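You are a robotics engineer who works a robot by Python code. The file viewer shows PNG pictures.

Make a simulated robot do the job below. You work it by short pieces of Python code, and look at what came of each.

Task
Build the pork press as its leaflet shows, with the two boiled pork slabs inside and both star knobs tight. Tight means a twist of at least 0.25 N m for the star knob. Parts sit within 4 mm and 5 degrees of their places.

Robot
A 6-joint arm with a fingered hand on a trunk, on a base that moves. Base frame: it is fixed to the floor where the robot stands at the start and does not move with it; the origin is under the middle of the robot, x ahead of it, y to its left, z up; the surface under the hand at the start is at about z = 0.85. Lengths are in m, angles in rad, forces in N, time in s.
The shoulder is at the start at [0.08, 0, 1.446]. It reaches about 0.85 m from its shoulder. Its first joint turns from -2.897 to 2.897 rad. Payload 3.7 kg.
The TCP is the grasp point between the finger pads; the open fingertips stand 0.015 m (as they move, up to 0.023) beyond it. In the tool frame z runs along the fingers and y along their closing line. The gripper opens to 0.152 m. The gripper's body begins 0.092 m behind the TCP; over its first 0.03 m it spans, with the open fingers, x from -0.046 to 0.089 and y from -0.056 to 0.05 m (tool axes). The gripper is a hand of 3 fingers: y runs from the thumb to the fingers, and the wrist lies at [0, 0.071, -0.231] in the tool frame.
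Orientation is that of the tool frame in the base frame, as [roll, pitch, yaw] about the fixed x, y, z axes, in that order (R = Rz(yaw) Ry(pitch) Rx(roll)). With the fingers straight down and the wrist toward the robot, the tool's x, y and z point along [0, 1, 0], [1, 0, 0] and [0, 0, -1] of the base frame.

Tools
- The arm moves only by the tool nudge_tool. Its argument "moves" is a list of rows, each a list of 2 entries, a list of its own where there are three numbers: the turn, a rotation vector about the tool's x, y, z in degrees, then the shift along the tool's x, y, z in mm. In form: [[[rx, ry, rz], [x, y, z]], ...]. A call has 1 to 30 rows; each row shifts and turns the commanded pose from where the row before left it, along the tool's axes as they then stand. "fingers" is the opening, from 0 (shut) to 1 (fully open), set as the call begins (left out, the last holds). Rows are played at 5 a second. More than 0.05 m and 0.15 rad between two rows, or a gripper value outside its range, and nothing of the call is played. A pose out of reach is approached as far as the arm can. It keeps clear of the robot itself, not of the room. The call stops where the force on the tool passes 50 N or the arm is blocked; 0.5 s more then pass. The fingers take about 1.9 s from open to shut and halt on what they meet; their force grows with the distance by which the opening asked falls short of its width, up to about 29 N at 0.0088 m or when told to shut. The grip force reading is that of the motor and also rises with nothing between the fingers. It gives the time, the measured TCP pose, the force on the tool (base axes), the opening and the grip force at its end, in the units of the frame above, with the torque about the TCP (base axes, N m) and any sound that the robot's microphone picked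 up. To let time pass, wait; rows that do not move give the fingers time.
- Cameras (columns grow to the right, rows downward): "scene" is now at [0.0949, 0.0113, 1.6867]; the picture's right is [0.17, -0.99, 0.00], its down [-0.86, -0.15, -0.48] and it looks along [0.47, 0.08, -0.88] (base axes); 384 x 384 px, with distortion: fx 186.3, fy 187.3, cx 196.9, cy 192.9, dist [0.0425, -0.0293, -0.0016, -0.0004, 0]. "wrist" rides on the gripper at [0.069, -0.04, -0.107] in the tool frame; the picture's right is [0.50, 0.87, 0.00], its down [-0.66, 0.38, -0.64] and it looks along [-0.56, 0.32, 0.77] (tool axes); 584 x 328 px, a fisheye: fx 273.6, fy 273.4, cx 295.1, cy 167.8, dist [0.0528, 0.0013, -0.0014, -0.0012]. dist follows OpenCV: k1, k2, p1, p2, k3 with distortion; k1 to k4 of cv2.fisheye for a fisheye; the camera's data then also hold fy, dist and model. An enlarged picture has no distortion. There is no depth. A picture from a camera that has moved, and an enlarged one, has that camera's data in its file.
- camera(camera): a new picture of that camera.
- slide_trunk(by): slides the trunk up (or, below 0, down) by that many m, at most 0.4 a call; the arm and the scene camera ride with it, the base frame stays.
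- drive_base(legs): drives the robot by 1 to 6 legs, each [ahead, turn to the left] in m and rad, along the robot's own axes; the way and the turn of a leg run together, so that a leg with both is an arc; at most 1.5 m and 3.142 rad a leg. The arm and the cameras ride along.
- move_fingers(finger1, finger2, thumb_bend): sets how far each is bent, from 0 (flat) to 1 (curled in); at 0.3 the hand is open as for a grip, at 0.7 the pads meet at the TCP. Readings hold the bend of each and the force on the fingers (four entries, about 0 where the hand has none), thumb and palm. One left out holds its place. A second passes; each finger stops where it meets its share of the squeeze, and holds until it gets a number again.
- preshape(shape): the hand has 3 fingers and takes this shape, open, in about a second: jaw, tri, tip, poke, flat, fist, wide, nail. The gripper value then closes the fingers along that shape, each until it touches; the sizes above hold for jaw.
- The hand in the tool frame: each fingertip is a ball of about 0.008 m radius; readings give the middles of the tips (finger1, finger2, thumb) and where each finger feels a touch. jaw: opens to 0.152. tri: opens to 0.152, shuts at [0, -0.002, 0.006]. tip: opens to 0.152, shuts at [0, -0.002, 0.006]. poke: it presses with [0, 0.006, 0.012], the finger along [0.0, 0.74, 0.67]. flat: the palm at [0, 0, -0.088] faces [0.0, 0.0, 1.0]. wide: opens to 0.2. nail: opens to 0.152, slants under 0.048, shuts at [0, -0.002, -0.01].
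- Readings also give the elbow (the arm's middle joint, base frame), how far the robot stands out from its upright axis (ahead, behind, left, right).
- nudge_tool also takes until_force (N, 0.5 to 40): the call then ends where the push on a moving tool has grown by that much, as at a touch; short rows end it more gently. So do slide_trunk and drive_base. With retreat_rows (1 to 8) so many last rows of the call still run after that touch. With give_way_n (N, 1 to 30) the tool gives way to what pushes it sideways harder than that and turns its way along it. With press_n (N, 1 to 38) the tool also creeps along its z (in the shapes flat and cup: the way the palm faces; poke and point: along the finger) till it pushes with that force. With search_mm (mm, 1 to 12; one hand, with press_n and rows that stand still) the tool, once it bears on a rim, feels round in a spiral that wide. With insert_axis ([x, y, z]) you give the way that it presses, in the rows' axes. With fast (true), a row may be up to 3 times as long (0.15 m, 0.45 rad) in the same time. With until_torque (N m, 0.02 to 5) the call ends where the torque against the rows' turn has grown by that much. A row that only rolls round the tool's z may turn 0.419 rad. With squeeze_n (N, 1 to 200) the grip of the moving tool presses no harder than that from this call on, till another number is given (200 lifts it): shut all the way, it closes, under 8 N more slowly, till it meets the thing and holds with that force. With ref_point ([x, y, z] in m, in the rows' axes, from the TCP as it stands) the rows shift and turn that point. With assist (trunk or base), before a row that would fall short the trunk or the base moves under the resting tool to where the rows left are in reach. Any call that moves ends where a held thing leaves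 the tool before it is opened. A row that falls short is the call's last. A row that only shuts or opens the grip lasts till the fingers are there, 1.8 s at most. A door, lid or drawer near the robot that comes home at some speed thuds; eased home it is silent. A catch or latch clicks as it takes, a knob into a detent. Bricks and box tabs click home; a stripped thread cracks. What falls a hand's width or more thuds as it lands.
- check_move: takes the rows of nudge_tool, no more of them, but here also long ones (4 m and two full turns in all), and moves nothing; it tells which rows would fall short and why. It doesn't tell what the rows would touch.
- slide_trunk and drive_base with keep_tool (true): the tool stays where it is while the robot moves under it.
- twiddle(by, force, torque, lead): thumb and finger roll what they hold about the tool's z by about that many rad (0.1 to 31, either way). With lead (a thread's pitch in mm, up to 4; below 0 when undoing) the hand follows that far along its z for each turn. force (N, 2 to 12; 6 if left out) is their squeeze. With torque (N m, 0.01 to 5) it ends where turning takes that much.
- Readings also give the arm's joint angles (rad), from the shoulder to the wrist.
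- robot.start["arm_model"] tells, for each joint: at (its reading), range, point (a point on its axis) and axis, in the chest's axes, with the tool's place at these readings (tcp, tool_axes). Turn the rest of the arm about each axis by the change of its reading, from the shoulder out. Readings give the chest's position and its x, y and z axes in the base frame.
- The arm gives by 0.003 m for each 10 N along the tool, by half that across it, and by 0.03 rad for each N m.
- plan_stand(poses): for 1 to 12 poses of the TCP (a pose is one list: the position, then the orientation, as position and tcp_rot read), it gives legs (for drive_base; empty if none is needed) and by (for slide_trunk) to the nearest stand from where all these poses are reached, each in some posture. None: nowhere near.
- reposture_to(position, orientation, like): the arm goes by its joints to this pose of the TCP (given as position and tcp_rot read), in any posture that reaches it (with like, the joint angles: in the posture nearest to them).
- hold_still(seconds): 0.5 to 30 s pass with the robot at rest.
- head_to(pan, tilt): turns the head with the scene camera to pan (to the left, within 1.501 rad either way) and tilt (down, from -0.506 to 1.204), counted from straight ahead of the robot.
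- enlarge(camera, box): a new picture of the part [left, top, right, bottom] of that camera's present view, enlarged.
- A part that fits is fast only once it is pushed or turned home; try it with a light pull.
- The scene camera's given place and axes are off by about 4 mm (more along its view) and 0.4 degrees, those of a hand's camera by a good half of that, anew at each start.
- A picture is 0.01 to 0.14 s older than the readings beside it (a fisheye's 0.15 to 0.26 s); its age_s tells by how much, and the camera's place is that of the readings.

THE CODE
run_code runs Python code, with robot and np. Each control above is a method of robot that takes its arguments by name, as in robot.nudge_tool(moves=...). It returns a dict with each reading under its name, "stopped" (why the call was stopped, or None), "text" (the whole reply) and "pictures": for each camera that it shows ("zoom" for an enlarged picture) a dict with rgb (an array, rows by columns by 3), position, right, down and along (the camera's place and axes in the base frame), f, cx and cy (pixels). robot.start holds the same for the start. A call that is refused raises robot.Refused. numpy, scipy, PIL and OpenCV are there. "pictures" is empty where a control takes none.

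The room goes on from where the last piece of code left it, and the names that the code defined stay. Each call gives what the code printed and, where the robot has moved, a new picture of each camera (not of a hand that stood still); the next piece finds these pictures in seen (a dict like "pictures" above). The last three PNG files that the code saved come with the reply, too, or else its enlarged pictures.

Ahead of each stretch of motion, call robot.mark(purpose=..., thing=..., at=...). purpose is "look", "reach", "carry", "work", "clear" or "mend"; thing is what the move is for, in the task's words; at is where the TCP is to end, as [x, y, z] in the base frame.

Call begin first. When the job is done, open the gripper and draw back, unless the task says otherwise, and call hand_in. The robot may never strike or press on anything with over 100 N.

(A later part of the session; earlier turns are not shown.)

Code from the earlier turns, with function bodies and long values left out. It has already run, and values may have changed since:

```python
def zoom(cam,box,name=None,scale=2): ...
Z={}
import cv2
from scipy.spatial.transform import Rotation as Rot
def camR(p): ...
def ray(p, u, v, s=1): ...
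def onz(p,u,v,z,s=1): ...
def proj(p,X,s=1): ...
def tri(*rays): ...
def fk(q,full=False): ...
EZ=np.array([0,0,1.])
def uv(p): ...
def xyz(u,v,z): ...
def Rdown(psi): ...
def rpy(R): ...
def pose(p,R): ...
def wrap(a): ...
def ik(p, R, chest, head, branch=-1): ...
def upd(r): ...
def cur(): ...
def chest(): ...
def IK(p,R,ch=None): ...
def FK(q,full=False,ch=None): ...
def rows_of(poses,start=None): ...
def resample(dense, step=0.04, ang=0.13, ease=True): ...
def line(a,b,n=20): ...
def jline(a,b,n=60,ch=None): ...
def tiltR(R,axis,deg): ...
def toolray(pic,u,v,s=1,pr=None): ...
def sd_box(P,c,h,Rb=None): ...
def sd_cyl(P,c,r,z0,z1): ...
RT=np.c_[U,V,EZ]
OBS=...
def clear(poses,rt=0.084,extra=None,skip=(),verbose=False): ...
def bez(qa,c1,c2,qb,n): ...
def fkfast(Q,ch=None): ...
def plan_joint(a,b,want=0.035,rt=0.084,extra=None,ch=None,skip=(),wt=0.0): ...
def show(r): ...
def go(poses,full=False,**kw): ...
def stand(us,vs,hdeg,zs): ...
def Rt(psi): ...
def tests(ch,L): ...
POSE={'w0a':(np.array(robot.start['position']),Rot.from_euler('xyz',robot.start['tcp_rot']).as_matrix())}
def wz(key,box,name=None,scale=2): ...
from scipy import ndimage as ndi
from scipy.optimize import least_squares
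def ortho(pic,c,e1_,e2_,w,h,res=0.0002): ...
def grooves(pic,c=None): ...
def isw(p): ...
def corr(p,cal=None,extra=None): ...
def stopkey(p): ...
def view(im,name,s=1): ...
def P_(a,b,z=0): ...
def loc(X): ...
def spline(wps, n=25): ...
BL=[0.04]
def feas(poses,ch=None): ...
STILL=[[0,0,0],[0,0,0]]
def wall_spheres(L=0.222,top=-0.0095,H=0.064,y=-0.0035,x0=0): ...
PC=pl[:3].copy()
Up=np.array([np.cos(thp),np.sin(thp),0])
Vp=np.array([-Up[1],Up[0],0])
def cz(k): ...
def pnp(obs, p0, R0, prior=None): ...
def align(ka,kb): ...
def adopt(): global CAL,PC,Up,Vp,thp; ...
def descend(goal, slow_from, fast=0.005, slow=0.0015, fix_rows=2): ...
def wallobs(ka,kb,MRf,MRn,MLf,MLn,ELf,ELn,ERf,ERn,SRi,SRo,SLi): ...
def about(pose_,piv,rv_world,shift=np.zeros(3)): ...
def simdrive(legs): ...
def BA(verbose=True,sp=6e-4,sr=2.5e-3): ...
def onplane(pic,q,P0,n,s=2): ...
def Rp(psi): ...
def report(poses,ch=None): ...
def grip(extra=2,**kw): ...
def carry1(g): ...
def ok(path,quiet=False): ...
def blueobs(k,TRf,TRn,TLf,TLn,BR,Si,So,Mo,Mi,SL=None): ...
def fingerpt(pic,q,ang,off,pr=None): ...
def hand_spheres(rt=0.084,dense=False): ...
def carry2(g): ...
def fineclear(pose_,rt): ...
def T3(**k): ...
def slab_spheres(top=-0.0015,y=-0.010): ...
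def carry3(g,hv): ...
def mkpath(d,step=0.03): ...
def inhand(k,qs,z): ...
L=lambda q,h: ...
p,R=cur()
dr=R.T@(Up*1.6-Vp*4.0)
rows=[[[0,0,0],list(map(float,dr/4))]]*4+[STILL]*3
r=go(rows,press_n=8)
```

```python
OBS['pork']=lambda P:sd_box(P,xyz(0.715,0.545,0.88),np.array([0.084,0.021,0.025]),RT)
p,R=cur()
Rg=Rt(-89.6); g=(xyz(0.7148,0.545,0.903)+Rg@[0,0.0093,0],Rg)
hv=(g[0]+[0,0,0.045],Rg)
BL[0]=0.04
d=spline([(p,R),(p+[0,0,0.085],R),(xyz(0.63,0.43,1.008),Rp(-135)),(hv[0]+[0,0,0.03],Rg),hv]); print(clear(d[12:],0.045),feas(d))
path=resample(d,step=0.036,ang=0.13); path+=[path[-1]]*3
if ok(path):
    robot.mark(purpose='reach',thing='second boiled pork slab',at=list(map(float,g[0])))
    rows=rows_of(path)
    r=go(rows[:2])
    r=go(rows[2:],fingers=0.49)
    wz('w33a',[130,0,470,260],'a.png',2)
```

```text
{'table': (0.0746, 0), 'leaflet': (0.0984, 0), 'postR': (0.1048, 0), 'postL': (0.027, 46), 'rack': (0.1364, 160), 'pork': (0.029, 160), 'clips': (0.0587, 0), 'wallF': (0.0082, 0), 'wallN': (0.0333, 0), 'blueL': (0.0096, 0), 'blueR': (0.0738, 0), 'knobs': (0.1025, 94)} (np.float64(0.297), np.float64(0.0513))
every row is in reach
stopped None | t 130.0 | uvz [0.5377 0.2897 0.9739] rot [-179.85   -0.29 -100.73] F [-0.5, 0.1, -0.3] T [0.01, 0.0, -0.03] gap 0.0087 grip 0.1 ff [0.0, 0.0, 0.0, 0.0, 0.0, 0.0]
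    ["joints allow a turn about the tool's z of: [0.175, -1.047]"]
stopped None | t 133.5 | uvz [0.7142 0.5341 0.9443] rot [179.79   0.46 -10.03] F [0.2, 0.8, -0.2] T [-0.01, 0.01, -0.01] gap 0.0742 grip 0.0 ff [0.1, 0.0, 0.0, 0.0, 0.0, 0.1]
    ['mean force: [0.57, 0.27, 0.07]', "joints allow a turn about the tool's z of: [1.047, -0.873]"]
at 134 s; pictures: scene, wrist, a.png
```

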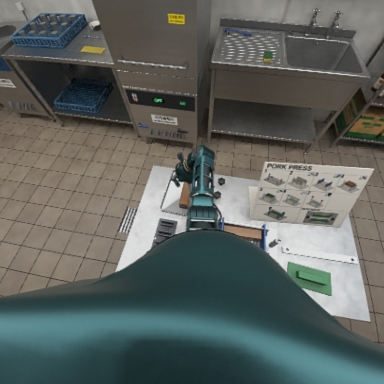

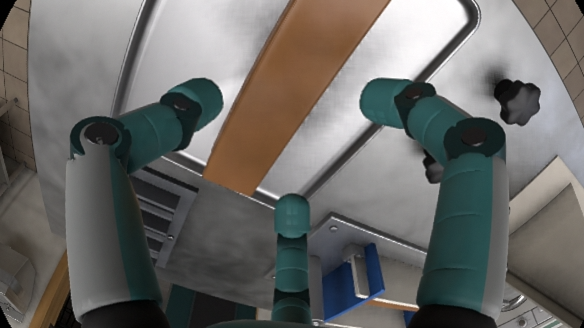

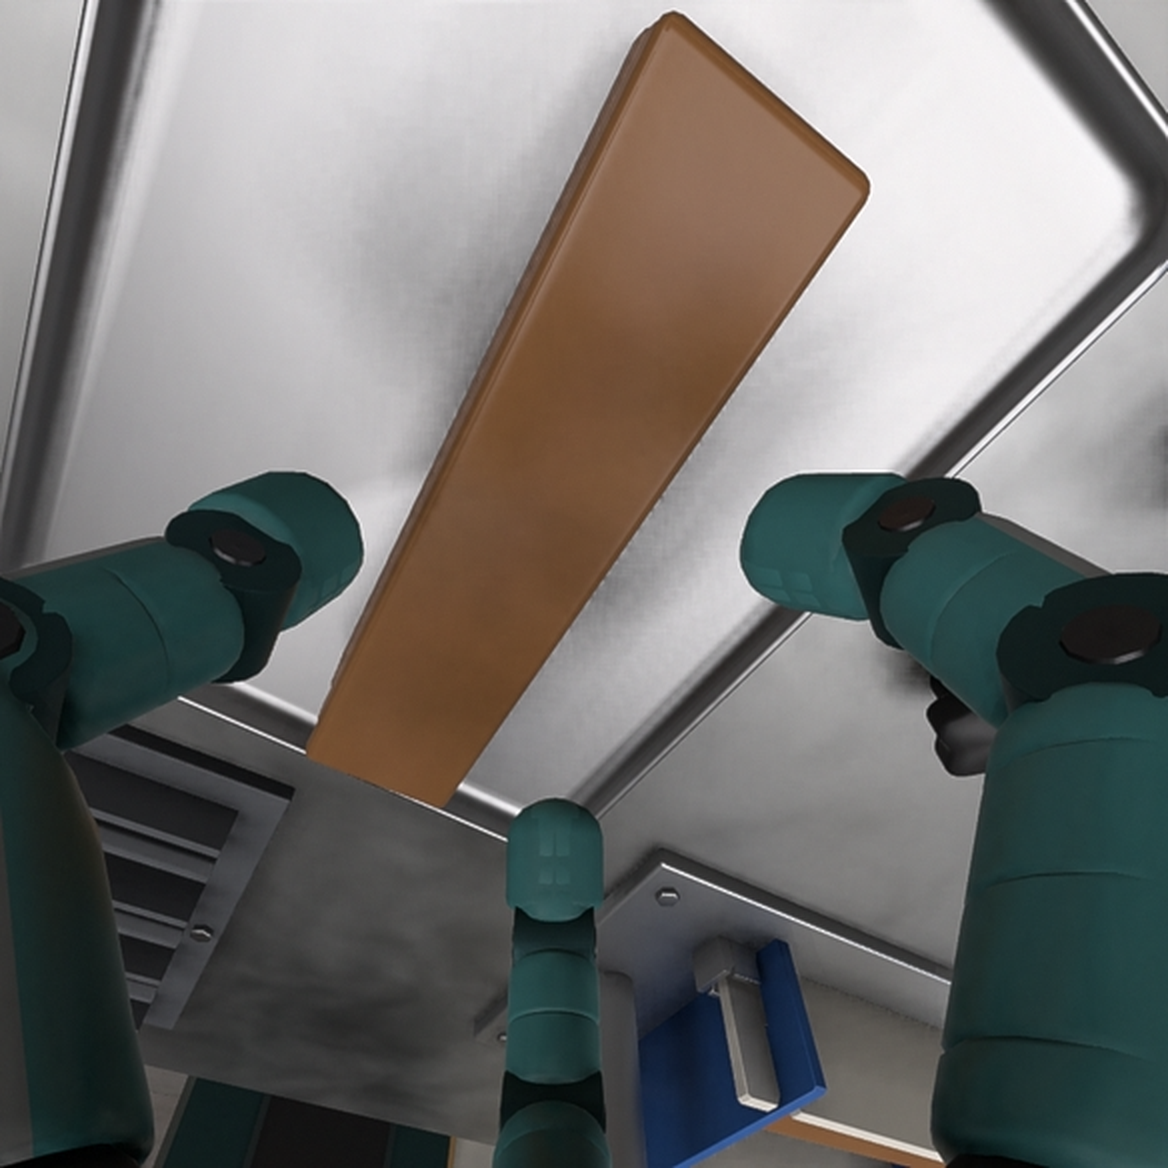

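```python
w=cz('w33a')
Q=np.array([uv(onz(w,*q,0.904,2)) for q in [(304,756),(444,810),(672,7),(874,183)]]); ax=(Q[2]+Q[3]-Q[0]-Q[1])/2; dr=np.degrees(np.arctan2(ax[1],ax[0]))
print(Q.mean(0),'len',np.linalg.norm(ax),'dir',dr,'wid',np.linalg.norm(Q[0]-Q[1]),np.linalg.norm(Q[2]-Q[3]))
Rg=Rt(-90+dr); g=(xyz(*Q.mean(0)[:2],0.9025)+Rg@[0,0.0098,0],Rg)
r=go(resample(spline([cur(),(g[0]+[0,0,0.025],g[1]),g]),step=0.015))
r=grip(extra=3,squeeze_n=18)
GB=cur(); wz('w34a',[130,0,500,260],'a.png',2)
```

```text
[0.7158 0.5459 0.904 ] len 0.16553417581397875 dir 0.36639382452045527 wid 0.040819923070071075 0.039194154888634605
stopped None | t 134.7 | uvz [0.7159 0.5367 0.9007] rot [-179.85   -0.4   -10.49] F [-0.4, -0.6, 0.0] T [0.0, -0.01, 0.03] gap 0.0742 grip 0.1 ff [0.1, 0.0, 0.0, 0.0, 0.0, 0.0]
    ["joints allow a turn about the tool's z of: [1.222, -0.349]"]
stopped None | t 136.2 | uvz [0.7159 0.5362 0.9007] rot [-179.85   -0.4   -10.49] F [-1.4, -1.1, 0.3] T [-0.01, -0.02, 0.02] gap 0.0576 grip 3.3 ff [0.1, 2.2, 0.0, 0.1, 1.1, 0.0]
    ['mean force: [-0.36, -0.57, 0.21]', 'touch: [-, [-0.0311, 0.0108, 0.0066], [0.0, -0.0302, 0.0058]]', "joints allow a turn about the tool's z of: [1.222, -0.349]"]
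stopped None | t 136.9 | uvz [0.7161 0.5366 0.9004] rot [-179.85   -0.4   -10.6 ] F [0.2, -0.4, 0.4] T [-0.05, -0.02, -0.01] gap 0.0522 grip 18.2 ff [9.0, 11.6, 0.0, 0.0, 19.8, 0.1]
    ['mean force: [-0.54, -0.54, 0.0]', 'touch: [[0.0235, 0.0068, 0.0038], [-0.0233, 0.0076, 0.0051], [0.0004, -0.0317, 0.0059]]', "joints allow a turn about the tool's z of: [1.222, -0.349]"]
[[0.0223, 0.0127, 0.0027], [-0.0235, 0.0128, 0.0047], [0.0003, -0.0367, 0.0064]]
at 137 s; pictures: scene, wrist, a.png
```

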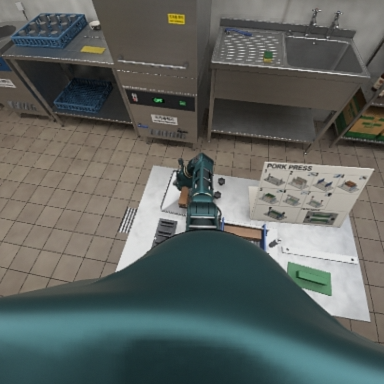

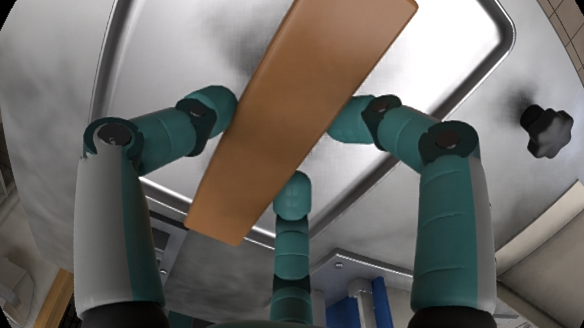

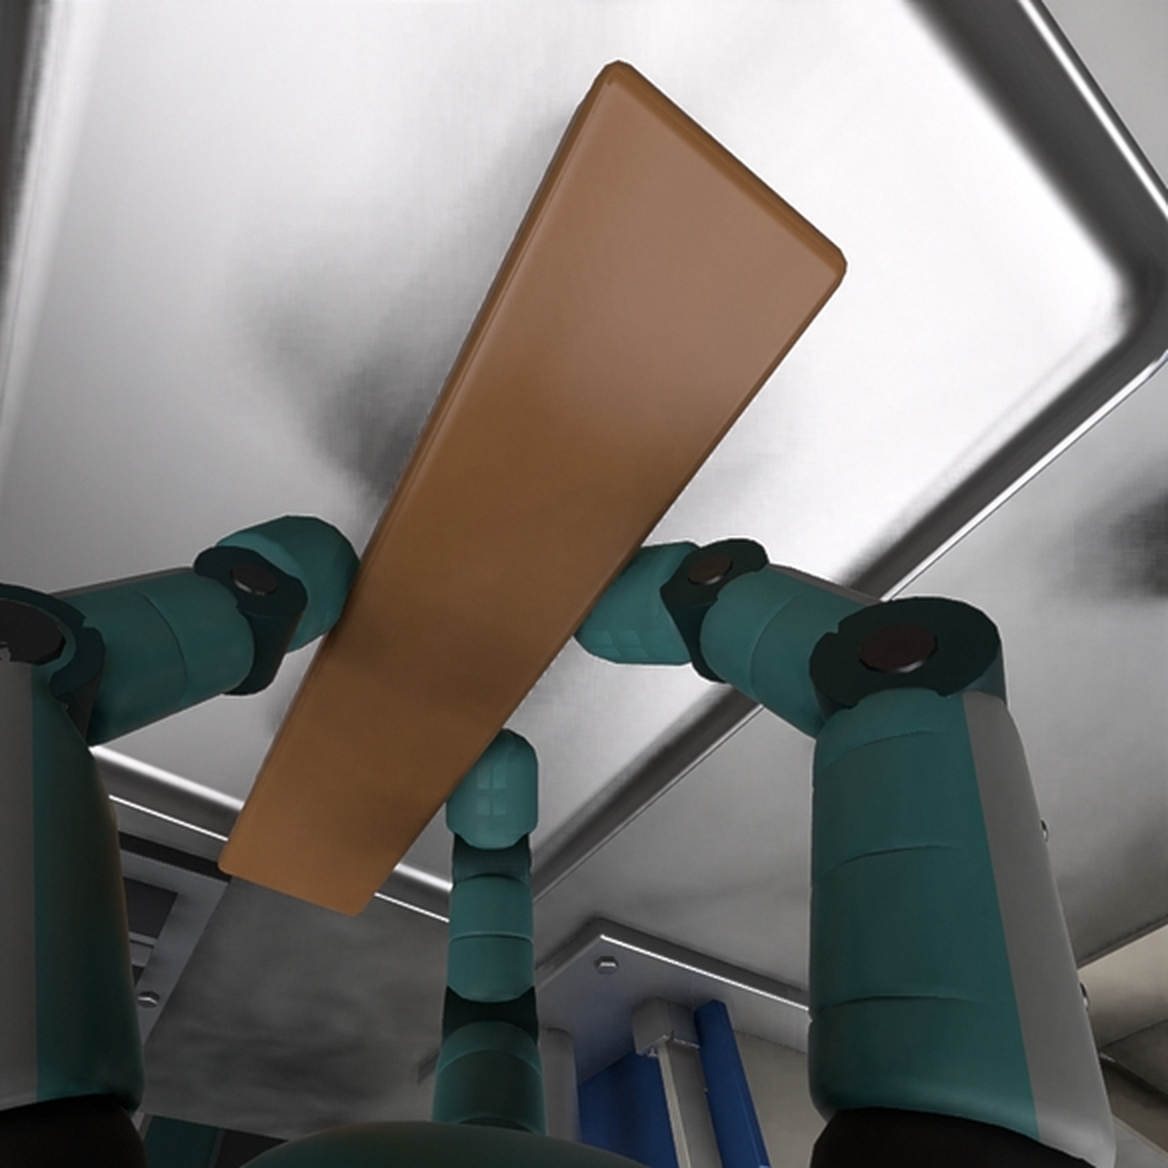

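```python
Q1=inhand('w34a',[(215,869),(357,919),(616,53),(852,263)],0.904)
c1=Q1.mean(0); ax=(Q1[2]+Q1[3]-Q1[0]-Q1[1]); yw=np.degrees(np.arctan2(ax[1],ax[0]))
Rh=Rp(180+yw+0.5)
hv=(P_(-0.0225,-0.0005,0)-Rh@[c1[0],c1[1],0]+EZ*(0.0445+0.070),Rh)
a=cur(); BL[0]=0.04
d=spline([a,(a[0]+[0,0,0.10],a[1]),(xyz(0.62,0.38,1.012),Rp(-140)),(hv[0]+Up*0.045+[0,0,0.032],Rp(-178)),(hv[0]+[0,0,0.018],Rh),hv])
cl=clear(d[30:],0.037,slab_spheres(top=-0.0035,y=c1[1]),skip=('pork',)); print(cl,feas(d))
path=[(a[0]+[0,0,z],a[1]) for z in (0.004,0.012)]+resample(d[5:],step=0.026,ang=0.10); path+=[path[-1]]*3; print(len(path))
if ok(path) and cl['postL'][0]>0.012 and cl['leaflet'][0]>0.02:
    robot.mark(purpose='carry',thing='second boiled pork slab',at=list(map(float,hv[0]-[0,0,0.036])))
    r=go(path); print(r['fingertips'],loc(cur()[0]))
    wz('w35',[0,0,584,328],'b.png',2); wz('w35a',[130,0,500,260],'a.png',2)
```

```text
in hand [ -1.5188 -13.5621  -3.5756] len 0.16715823052545023 yaw 0.04019022623661876 wid 0.03912142971273062 0.03770516793520234
{'table': (0.0754, 0), 'leaflet': (0.0571, 77), 'postR': (0.0418, 157), 'postL': (0.0137, 81), 'rack': (0.0902, 0), 'clips': (0.0505, 191), 'wallF': (0.0366, 107), 'wallN': (0.0077, 191), 'blueL': (0.0104, 191), 'blueR': (0.0077, 191), 'knobs': (0.0777, 34)} (np.float64(0.337), np.float64(0.0263))
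27
every row is in reach
stopped None | t 142.5 | uvz [0.4851 0.2512 0.9777] rot [-179.97   -0.11 -100.15] F [-0.2, -0.1, -4.3] T [0.0, 0.02, 0.03] gap 0.0504 grip 18.4 ff [9.0, 11.9, 0.0, 0.0, 21.0, 0.1]
    ['mean force: [-0.03, -0.1, -3.7]', 'touch: [[0.0213, 0.0062, 0.0045], [-0.0214, 0.006, 0.0065], [-0.0003, -0.0332, 0.0063]]', "joints allow a turn about the tool's z of: [0.349, -0.873]"]
[[0.0205, 0.0119, 0.0028], [-0.0203, 0.0116, 0.0043], [-0.0002, -0.0379, 0.0069]] [-34.3298  -3.0639 116.6837]
at 143 s; pictures: scene, wrist, b.png, a.png
```

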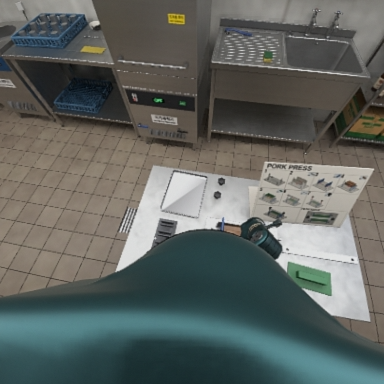

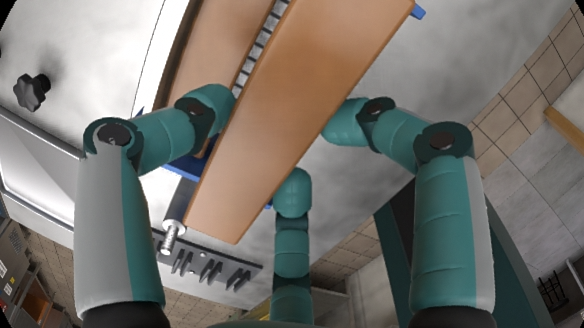

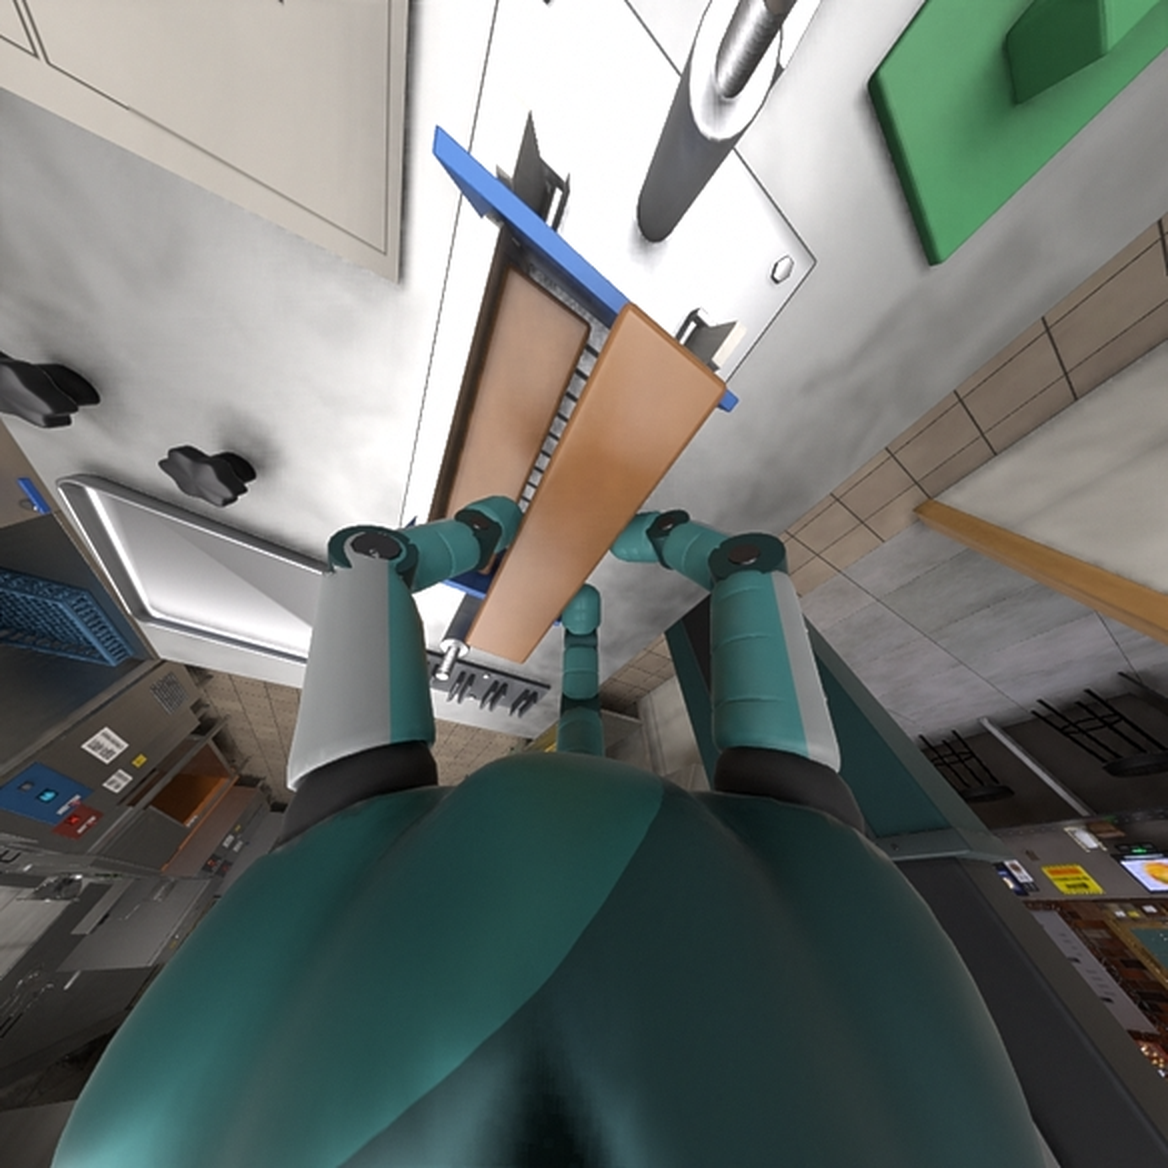

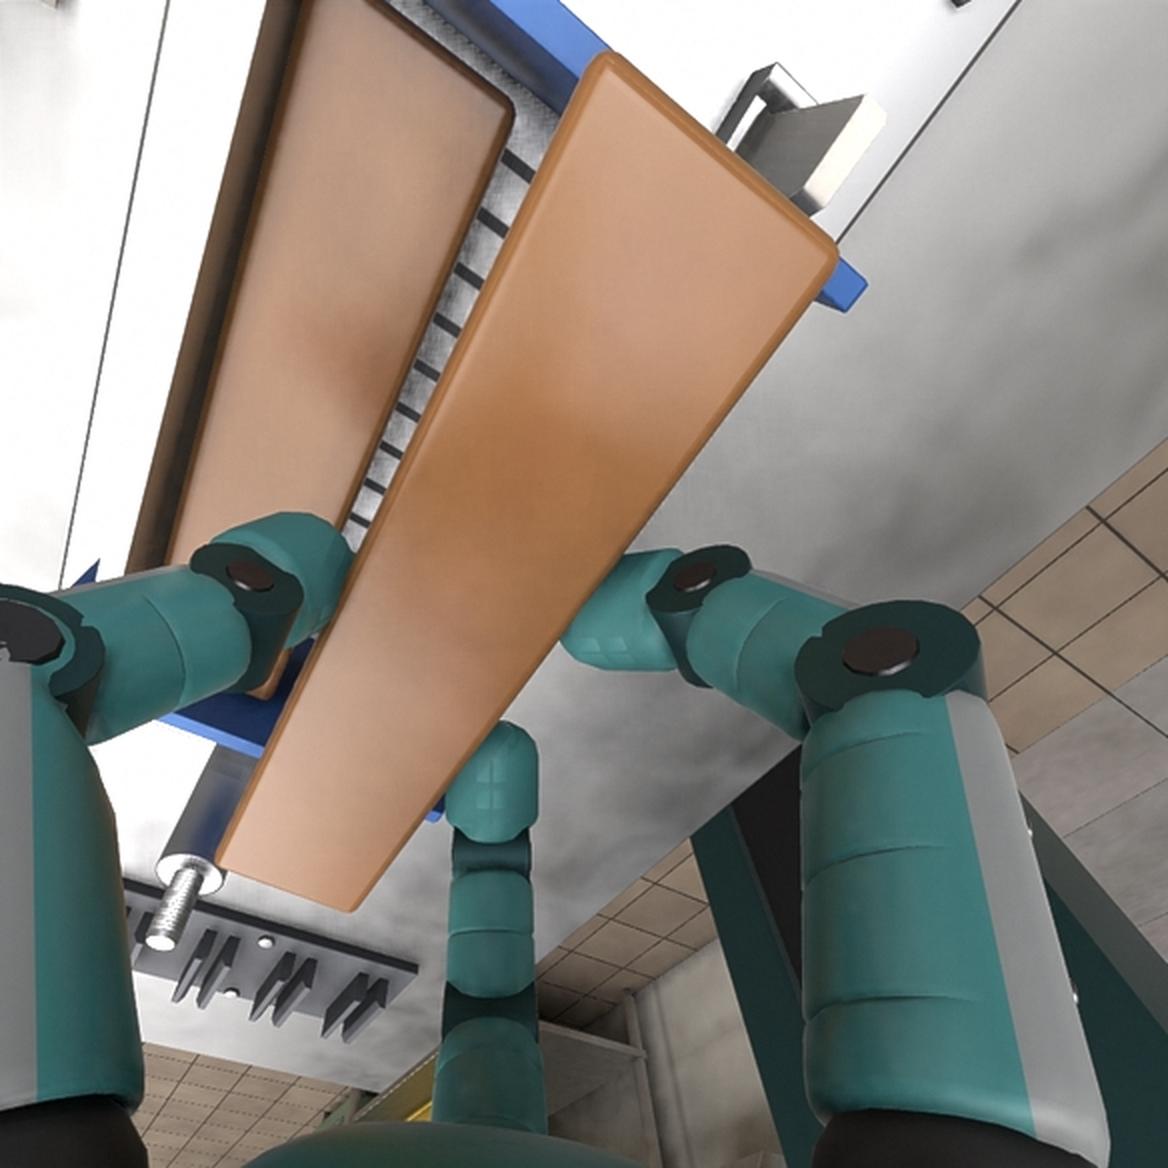

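```python
def edgeline(k,q0,q1,s=2,rng=4,t0=0.12,t1=0.88,n=40,chan=None,pol=0):
    # refine a straight image edge between two rough points; returns the unit normal of its plane through the camera
    pic=Z[k]; im=pic['rgb'].astype(np.float32)
    a=(np.array(q0)+0.5)/s-0.5; b=(np.array(q1)+0.5)/s-0.5; t=(b-a)/np.linalg.norm(b-a); nn=np.array([-t[1],t[0]])
    o=np.arange(-rng,rng+0.01,0.25); pts=[]
    for f in np.linspace(t0,t1,n):
        c=a+(b-a)*f; P=c+o[:,None]*nn
        prof=np.mean([np.stack([ndi.map_coordinates(im[...,ch],[(P+t*j)[:,1],(P+t*j)[:,0]],order=1,mode='nearest') for ch in range(3)],1) for j in (-1,0,1)],0)
        G=ndi.gaussian_filter1d(prof,2.5,axis=0,order=1)
        g=np.linalg.norm(G,axis=1) if chan is None else (np.abs(G@np.array(chan)) if pol==0 else pol*(G@np.array(chan)))
        i=np.argmax(g)
        if 0<i<len(o)-1:
            den=g[i-1]-2*g[i]+g[i+1]; pts.append(c+nn*(o[i]+0.25*0.5*(g[i-1]-g[i+1])/den))
    pts=np.array(pts); vx,vy,x0,y0=cv2.fitLine(pts.astype(np.float32),cv2.DIST_HUBER,0.3,0.001,0.001).ravel()
    e=(pts-[x0,y0])@[-vy,vx]; keep=np.abs(e)<max(0.5,2.5*np.median(np.abs(e))); pts=pts[keep]
    vx,vy,x0,y0=cv2.fitLine(pts.astype(np.float32),cv2.DIST_L2,0,0.001,0.001).ravel(); d=np.array([vx,vy]); c=np.array([x0,y0])
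    A=c+d*((pts[0]-c)@d); B_=c+d*((pts[-1]-c)@d)
    return (k,A,B_,int(keep.sum()),float(np.std(e[keep])))
def fitlines(Ls,p0,R0,free=None,shape0=(),verbose=True,prior=None):
    # Ls: (edge, fn(shape)->(point mm, dir, radius mm, outward dir))
    def res(x):
        R=R0@Rot.from_rotvec(x[3:6]).as_matrix(); p=p0+x[:3]; sh=np.array(shape0)+x[6:]*1000; out=[]
        for (k,A,B_,_,_),fn in Ls:
            m,dv,rad,ow=fn(sh); c=cz(k); P=p+R@np.array(m)/1000; D=R@np.array(dv,float)
            for q in (A,B_):
                o,d=ray(c,*q); n=np.cross(d,D); n/=np.linalg.norm(n)
                if n@(R@np.array(ow,float))<0: n=-n
                out.append((n@(o-P))*1000-rad)
        if prior is not None: out+=list(0.1*x[:6]/prior)
        return np.array(out)
    s=least_squares(res,np.zeros(6+len(shape0)),x_scale=1e-3); cov=np.linalg.pinv(s.jac.T@s.jac)*0.1**2; sd=np.sqrt(np.diag(cov))
    if verbose: print('res mm',s.fun.round(2),'sd',(sd[:3]*1000).round(2),np.degrees(sd[3:6]).round(2),'shape',np.array(shape0)+s.x[6:]*1000)
    return p0+s.x[:3],R0@Rot.from_rotvec(s.x[3:6]).as_matrix(),np.array(shape0)+s.x[6:]*1000
def slablines(k,C,dims=None,rho=2.5,rng_far=(0.03,0.4)):
    NL,NR,FL,FR=C; ch=[1,0,-1]
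    def dm(sh): return sh if dims is None else dims
    return [(edgeline(k,NL,FL,chan=ch,t0=0.04,t1=0.96),lambda sh:((0,-(dm(sh)[1]/2-rho),rho),(1,0,0),rho,(0,-1,0))),
            (edgeline(k,NR,FR,chan=ch,t0=0.04,t1=0.96),lambda sh:((0,dm(sh)[1]/2-rho,rho),(1,0,0),rho,(0,1,0))),
            (edgeline(k,NL,NR,chan=ch),lambda sh:((-(dm(sh)[0]/2-rho),0,rho),(0,1,0),rho,(-1,0,0))),
            (edgeline(k,FL,FR,chan=ch),lambda sh:((dm(sh)[0]/2-rho,0,rho),(0,1,0),rho,(1,0,0)))]
def intool(k,wp,wR):
    p,R=POSE[k]; print('   in tool',(R.T@(wp-p)*1000).round(1),np.degrees(Rot.from_matrix(R.T@wR).as_rotvec()).round(2))
for k,C,z in [('w33a',[(304,756),(444,810),(668,7),(874,183)],0.04),('w34a',[(215,869),(357,919),(612,53),(852,263)],-0.0035),('w35a',[(212,863),(353,916),(604,44),(844,253)],-0.0035),('w29a',[(219,852),(360,904),(618,39),(853,246)],0)]:
    Ls=slablines(k,C,dims=(166,40)); print(k,[(l[0][3],round(l[0][4],2)) for l in Ls]); p,R=POSE[k]
    wp,wR,_=fitlines(Ls,p+R@[0,-0.012,z],R); intool(k,wp,wR)
    if k=='w35a': SP=(wp,wR)
```

```text
w33a [(37, 0.22), (40, 0.07), (40, 0.07), (40, 0.05)]
res mm [ 0.3   0.01  0.32  0.01  0.02 -0.14  0.03 -0.1 ] sd [0.09 0.08 0.24] [0.34 0.21 0.05] shape []
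   in tool [  1.6 -12.5  37.5] [0.11 1.57 0.17]
w34a [(34, 0.23), (40, 0.23), (40, 0.04), (40, 0.09)]
res mm [-0.54 -0.02 -0.56 -0.04 -0.04  0.26 -0.08  0.21] sd [0.1  0.07 0.18] [0.32 0.16 0.05] shape []
   in tool [ -0.3 -13.7  -4. ] [-1.31 -1.56  0.42]
w35a [(38, 0.11), (40, 0.17), (40, 0.03), (40, 0.09)]
res mm [-0.66 -0.04 -0.7  -0.05 -0.04  0.32 -0.04  0.21] sd [0.07 0.1  0.18] [0.32 0.16 0.05] shape []
   in tool [ -0.3 -13.8  -3.5] [-1.72 -1.83  0.32]
w29a [(33, 0.17), (36, 0.18), (40, 0.07), (40, 0.1)]
res mm [-0.75  0.06 -0.69 -0.06 -0.06  0.33 -0.07  0.23] sd [0.07 0.11 0.19] [0.32 0.17 0.06] shape []
   in tool [  2.6 -13.8  -1.6] [-0.5  -1.35  1.01]
at 143 s; pictures: none, as the robot has not moved
```

```python
import inspect
print(cur())
print(STILL)
wz('w36',[130,0,500,260],'w36.png',3)
```

```text
(array([0.523 , 0.1577, 0.9777]), array([[-0.1763, -0.9843,  0.0002],
       [-0.9843,  0.1763, -0.0021],
       [ 0.002 , -0.0006, -1.    ]]))
[[0, 0, 0], [0, 0, 0]]
at 143 s; pictures: w36.png
```

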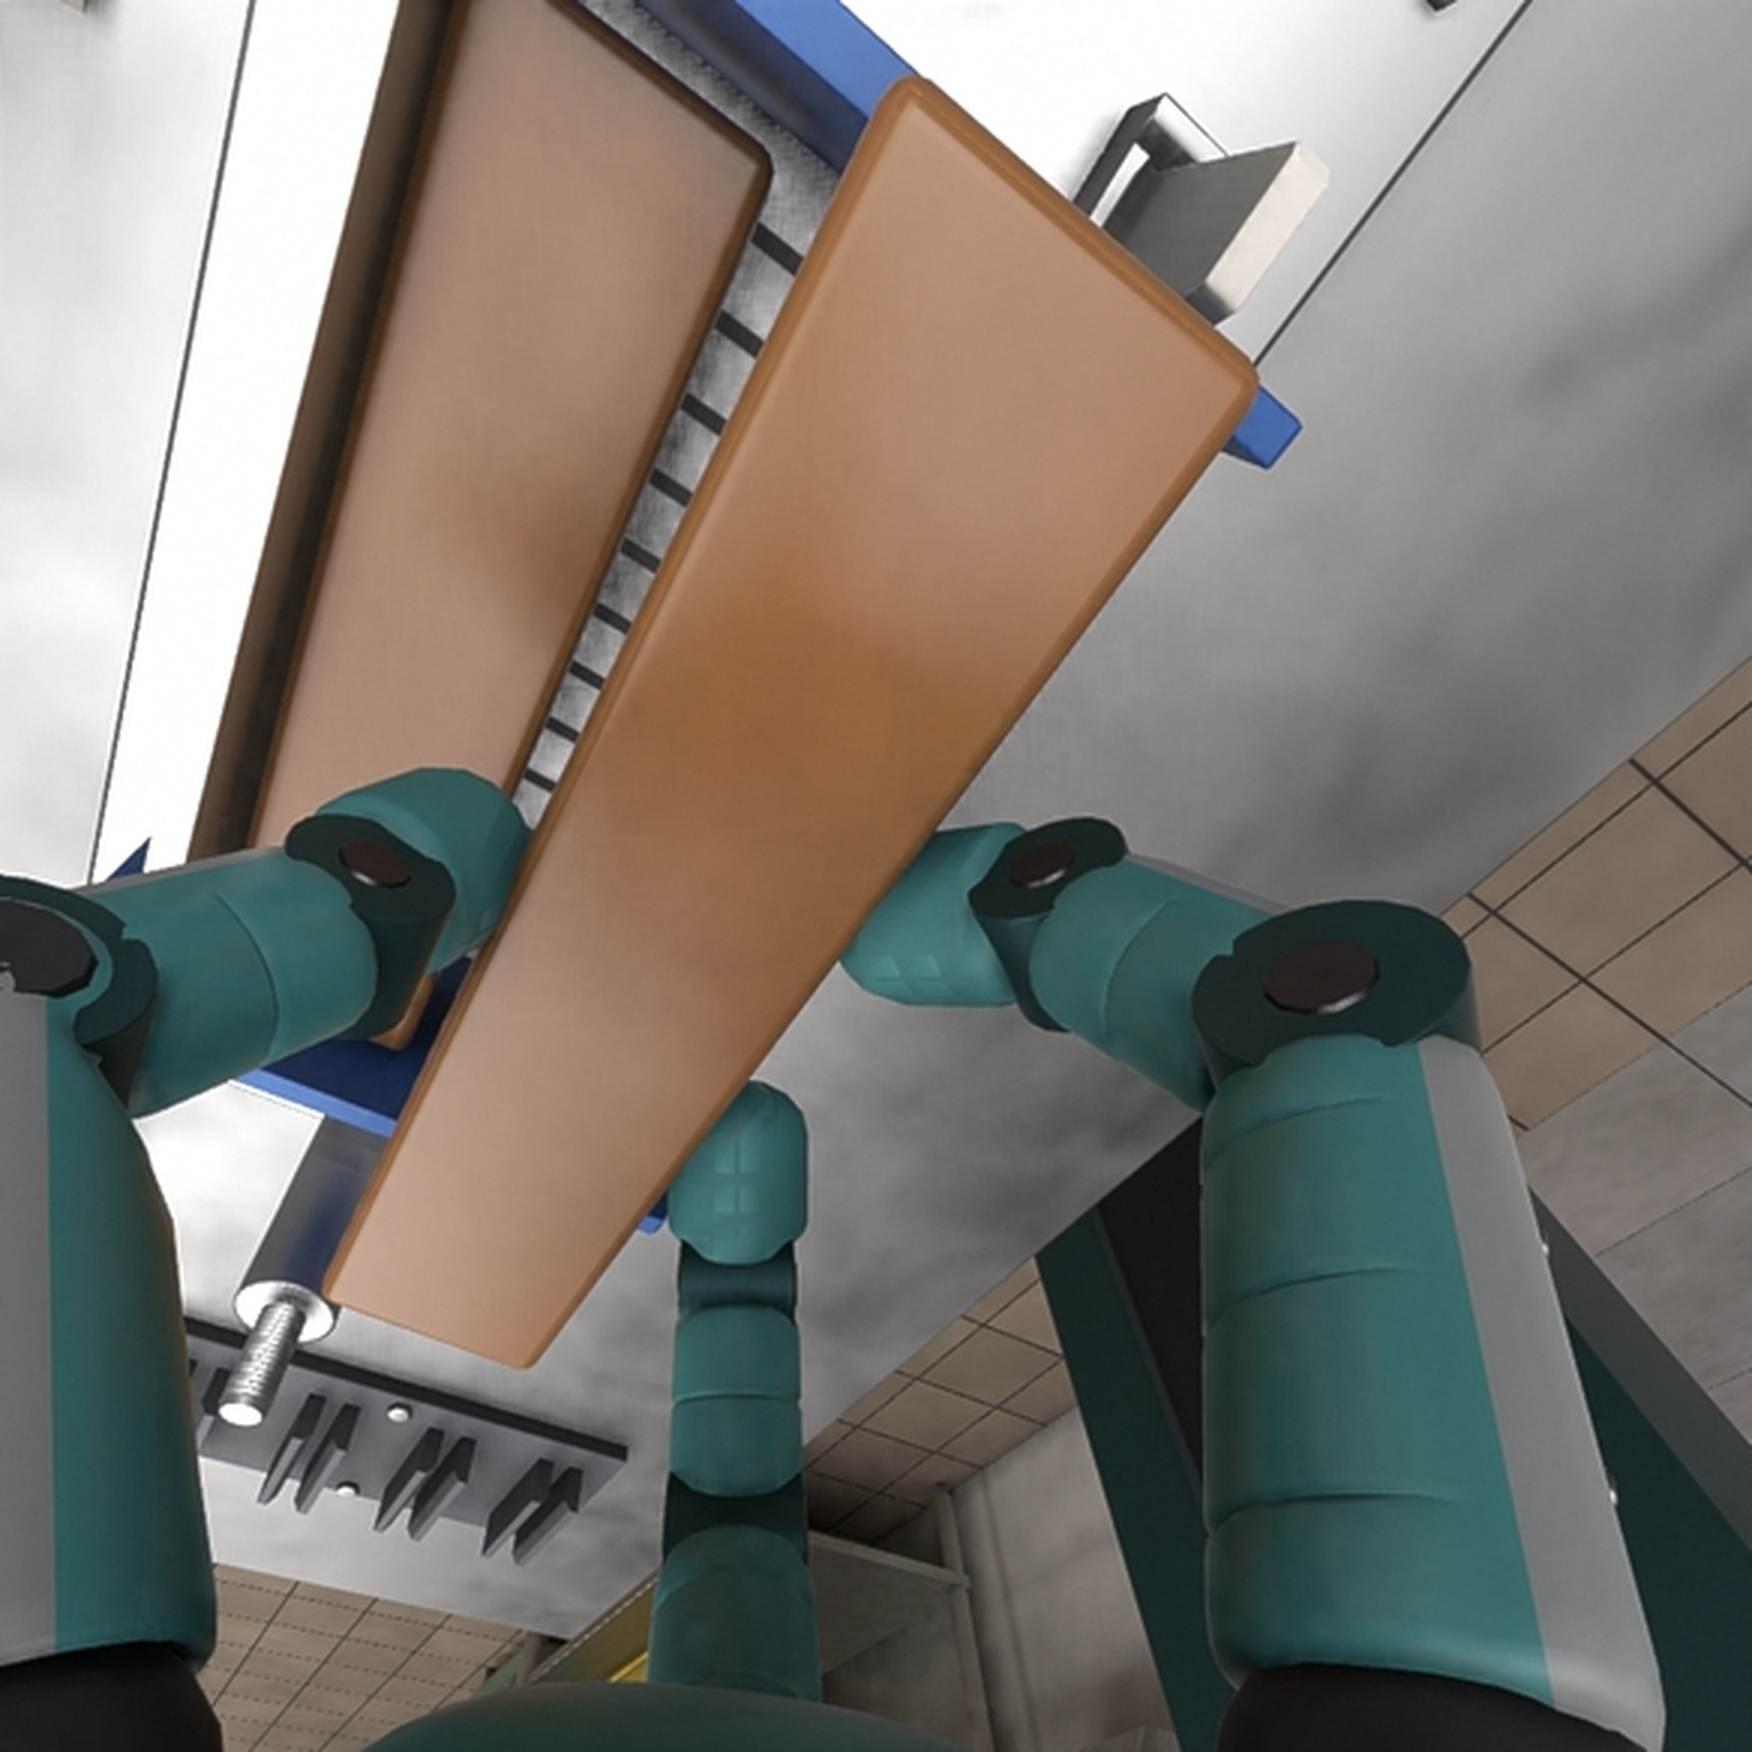

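```python
w=cz('w35a')
p,R=cur(); print(loc(p))
htop=(p[2]+0.0035-PC[2])
for dz in (-0.002,0,0.002):
    Q=np.array([L(q,htop+dz-0.002) for q in [(212,863),(353,916),(604,44),(844,253)]])
    print(dz,Q[:,:2].round(1).tolist(),'centre',Q.mean(0).round(1),'len',np.linalg.norm((Q[0]+Q[1]-Q[2]-Q[3])/2).round(1),'w',np.linalg.norm(Q[0]-Q[1]).round(1),np.linalg.norm(Q[2]-Q[3]).round(1))
print('1st slab near edge',L((515,115),0.046),L((275,697),0.046))
print('near wall ear',L((865,95),0.064),L((887,115),0.064))
print('blueR near end',L((846,312),0.064),L((868,285),0.064))
print('stud L',L((159,942),0.1105))
```

```text
[-34.3298  -3.0639 116.6837]
-0.002 [[-2.5, 86.6], [-43.2, 90.1], [-0.7, -84.7], [-39.7, -85.5]] centre [-21.5   1.6 116.2] len 173.5 w 40.9 39.0
0 [[-2.4, 83.6], [-42.4, 87.1], [-0.6, -84.4], [-38.9, -85.2]] centre [-21.1   0.3 118.2] len 170.2 w 40.2 38.3
0.002 [[-2.3, 80.7], [-41.5, 84.1], [-0.5, -84.1], [-38.0, -84.9]] centre [-20.6  -1.  120.2] len 166.9 w 39.3 37.5
1st slab near edge [  5.6 -78.6  46. ] [-0.7 87.5 46. ]
near wall ear [ -46.  -111.3   64. ] [ -51.5 -111.6   64. ]
blueR near end [-69.4 -87.4  64. ] [-69.5 -92.8  64. ]
stud L [  0.8 142.7 110.5]
at 143 s; pictures: none, as the robot has not moved
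```

```python
p,R=cur()
goal=(P_(-0.0356,-0.0032,0.9412-PC[2]),R)
path=descend(goal,0.975,fast=0.004,slow=0.003,fix_rows=1)
print(len(path))
if ok(path):
    robot.mark(purpose='carry',thing='second boiled pork slab',at=[float(x) for x in goal[0]])
    r=go(rows_of(path)+[STILL]*3,until_force=3.0)
    print(loc(cur()[0]))
    wz('w37',[130,0,500,260],'w37.png',2)
```

```text
13
every row is in reach
stopped None | t 146.2 | uvz [0.4851 0.252  0.9401] rot [-179.97   -0.11 -100.15] F [-0.2, 0.0, -4.0] T [0.01, 0.07, 0.02] gap 0.0499 grip 18.3 ff [9.4, 12.4, 0.0, 0.2, 21.9, 0.0]
    ['mean force: [-0.02, 0.02, -3.34]', 'touch: [[0.0201, 0.0059, 0.0052], [-0.0201, 0.0066, 0.0076], [0.001, -0.0336, 0.0061]]', "joints allow a turn about the tool's z of: [0.349, -1.047]"]
[-34.2849  -2.2405  79.0837]
at 146 s; pictures: scene, wrist, w37.png
```

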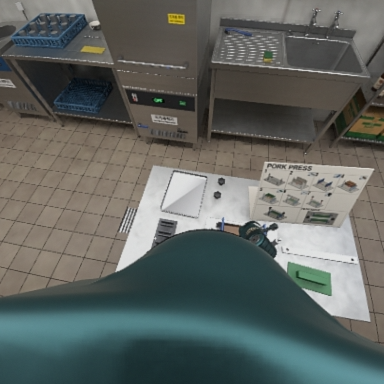

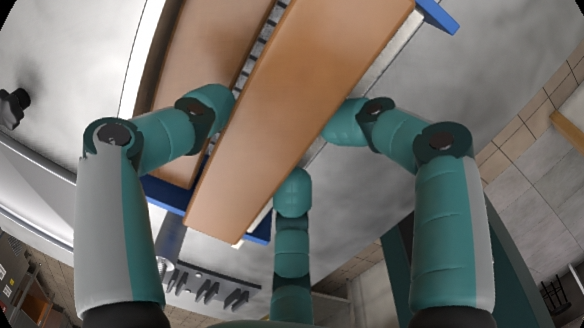

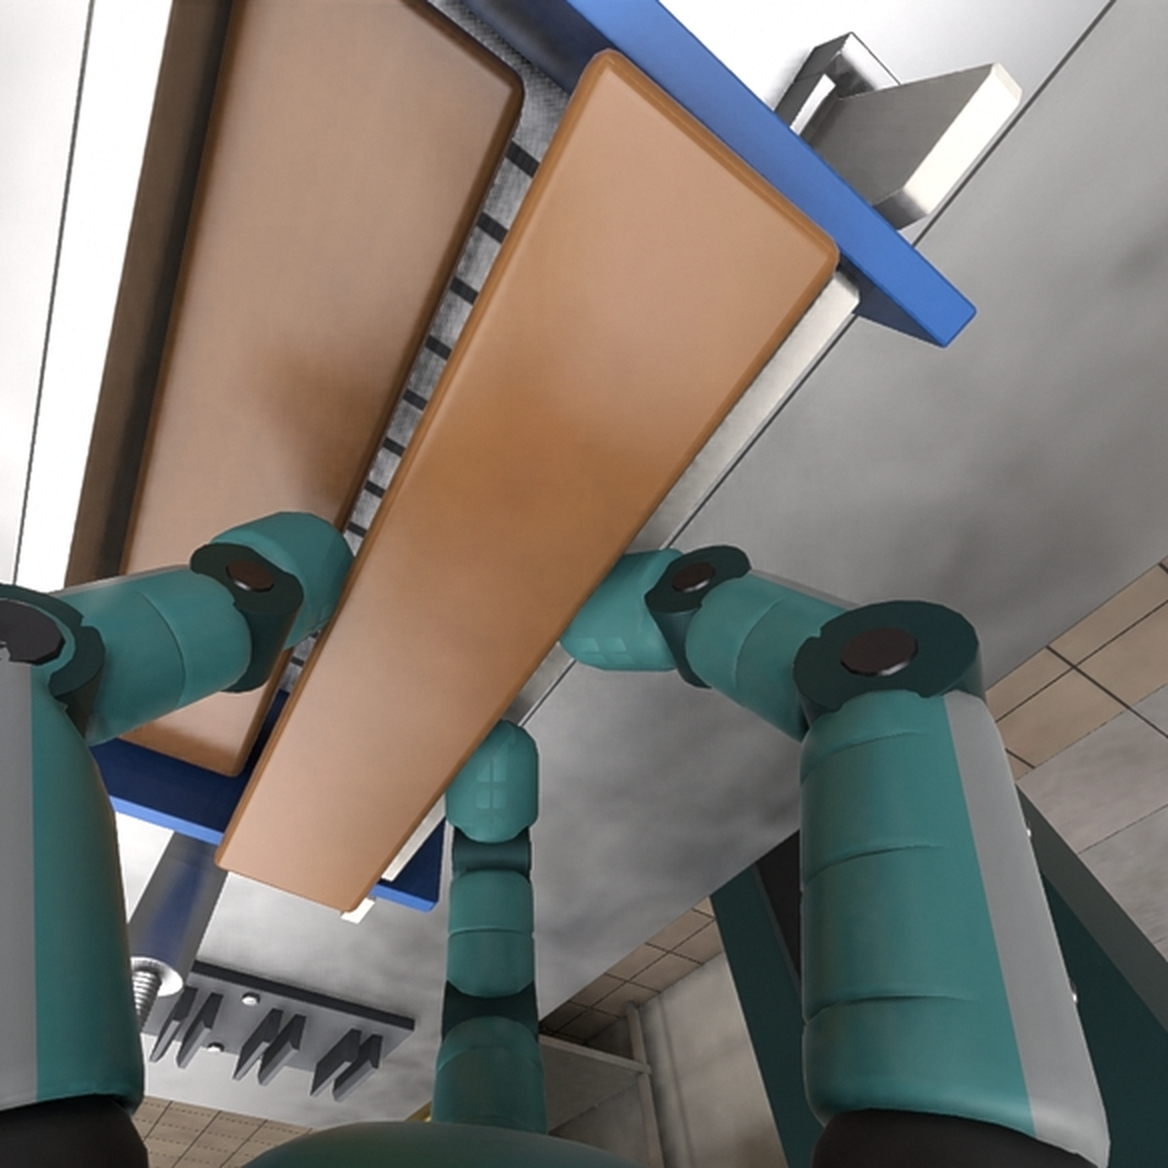

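```python
w=cz('w37'); p,R=cur()
htop=(p[2]+0.0035-PC[2])
for dz in (-0.002,0):
    Q=np.array([L(q,htop+dz-0.002) for q in [(213,863),(353,915),(604,46),(843,252)]])
    print(dz,Q[:,:2].round(1).tolist(),'centre',Q.mean(0).round(1),'len',np.linalg.norm((Q[0]+Q[1]-Q[2]-Q[3])/2).round(1))
print('1st slab',L((524,85),0.046),L((240,777),0.046),L((105,745),0.046))
print('near wall outer',L((860,290),0.064),L((393,880),0.064),'inner',L((838,275),0.064))
print('blueR near end',L((948,345),0.064),L((977,311),0.064))
print('blueL',L((112,797),0.064),L((108,808),0.064),L((430,911),0.064),L((436,903),0.064))
print(r['text'])
```

```text
-0.002 [[-1.5, 82.6], [-41.2, 85.8], [0.4, -86.0], [-37.8, -86.9]] centre [-20.   -1.1  78.6] len 170.7
0 [[-1.3, 79.7], [-40.3, 82.9], [0.5, -85.7], [-37.0, -86.6]] centre [-19.5  -2.4  80.6] len 167.5
1st slab [  6.9 -81.5  46. ] [ 0.7 85.6 46. ] [37.3 92.5 46. ]
near wall outer [-49.8 -87.4  64. ] [-50.9  84.5  64. ] inner [-45.3 -87.   64. ]
blueR near end [-68.  -89.6  64. ] [-67.8 -94.9  64. ]
blueL [28.1 89.8 64. ] [28.2 94.8 64. ] [-67.7  93.1  64. ] [-67.3  88.3  64. ]
clock: 146.2
position: [0.5232, 0.1585, 0.9401]
tcp_rot: [-3.141, -0.002, -1.748]
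ft_force: [-0.2, 0.0, -4.0]
mean force: [-0.02, 0.02, -3.34]
ft_torque: [0.01, 0.07, 0.02]
finger_gap: 0.0499
grasp_force: 18.3
shape: jaw
bend: [0.63, 0.63, 0.55]
finger forces: [9.4, 12.4, 0.0, 0.2, 21.9, 0.0]
fingertips: [[0.0196, 0.0122, 0.0027], [-0.0203, 0.0116, 0.0043], [-0.0002, -0.0379, 0.0069]]
touch: [[0.0201, 0.0059, 0.0052], [-0.0201, 0.0066, 0.0076], [0.001, -0.0336, 0.0061]]
joint angles: [0.752, -0.213, 0.0, 2.059, 0.475, -1.326, 2.388]
elbow: [0.2985, 0.3836, 1.1328]
joints allow a turn about the tool's z of: [0.349, -1.047]
trunk travel left (down, up): [-0.835, 0.005]
robot x, y, heading: [0.2422, 0.3694, -0.185]
stands out: [0.391, 0.268, 0.304, 0.304]
chest position: [0.2418, 0.3648, 1.4744]
chest axes: [[0.9828, -0.1844, -0.0003], [0.1844, 0.9828, 0.0002], [0.0002, -0.0002, 1.0]]
head pan, tilt: [0.173, 1.068]
at 146 s; pictures: none, as the robot has not moved
```

```python
robot.mark(purpose='clear',thing='second boiled pork slab',at=[float(x) for x in cur()[0]])
r=go([STILL]*4,fingers=0.45)
wz('w38',[130,0,500,260],'w38.png',2)
```

```text
stopped None | t 148.3 | uvz [0.4848 0.2521 0.9422] rot [-179.85    0.   -100.15] F [0.0, -0.4, 5.5] T [0.19, 0.07, 0.0] gap 0.0697 grip 0.0 ff [0.7, 4.5, 0.0, 0.0, 0.0, 0.0]
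    ['mean force: [0.19, -0.06, 1.49]', 'touch: [[0.04, 0.0174, 0.0157], [-0.0423, 0.0187, 0.0152], -]', "joints allow a turn about the tool's z of: [0.349, -1.047]"]
at 148 s; pictures: scene, wrist, w38.png
```

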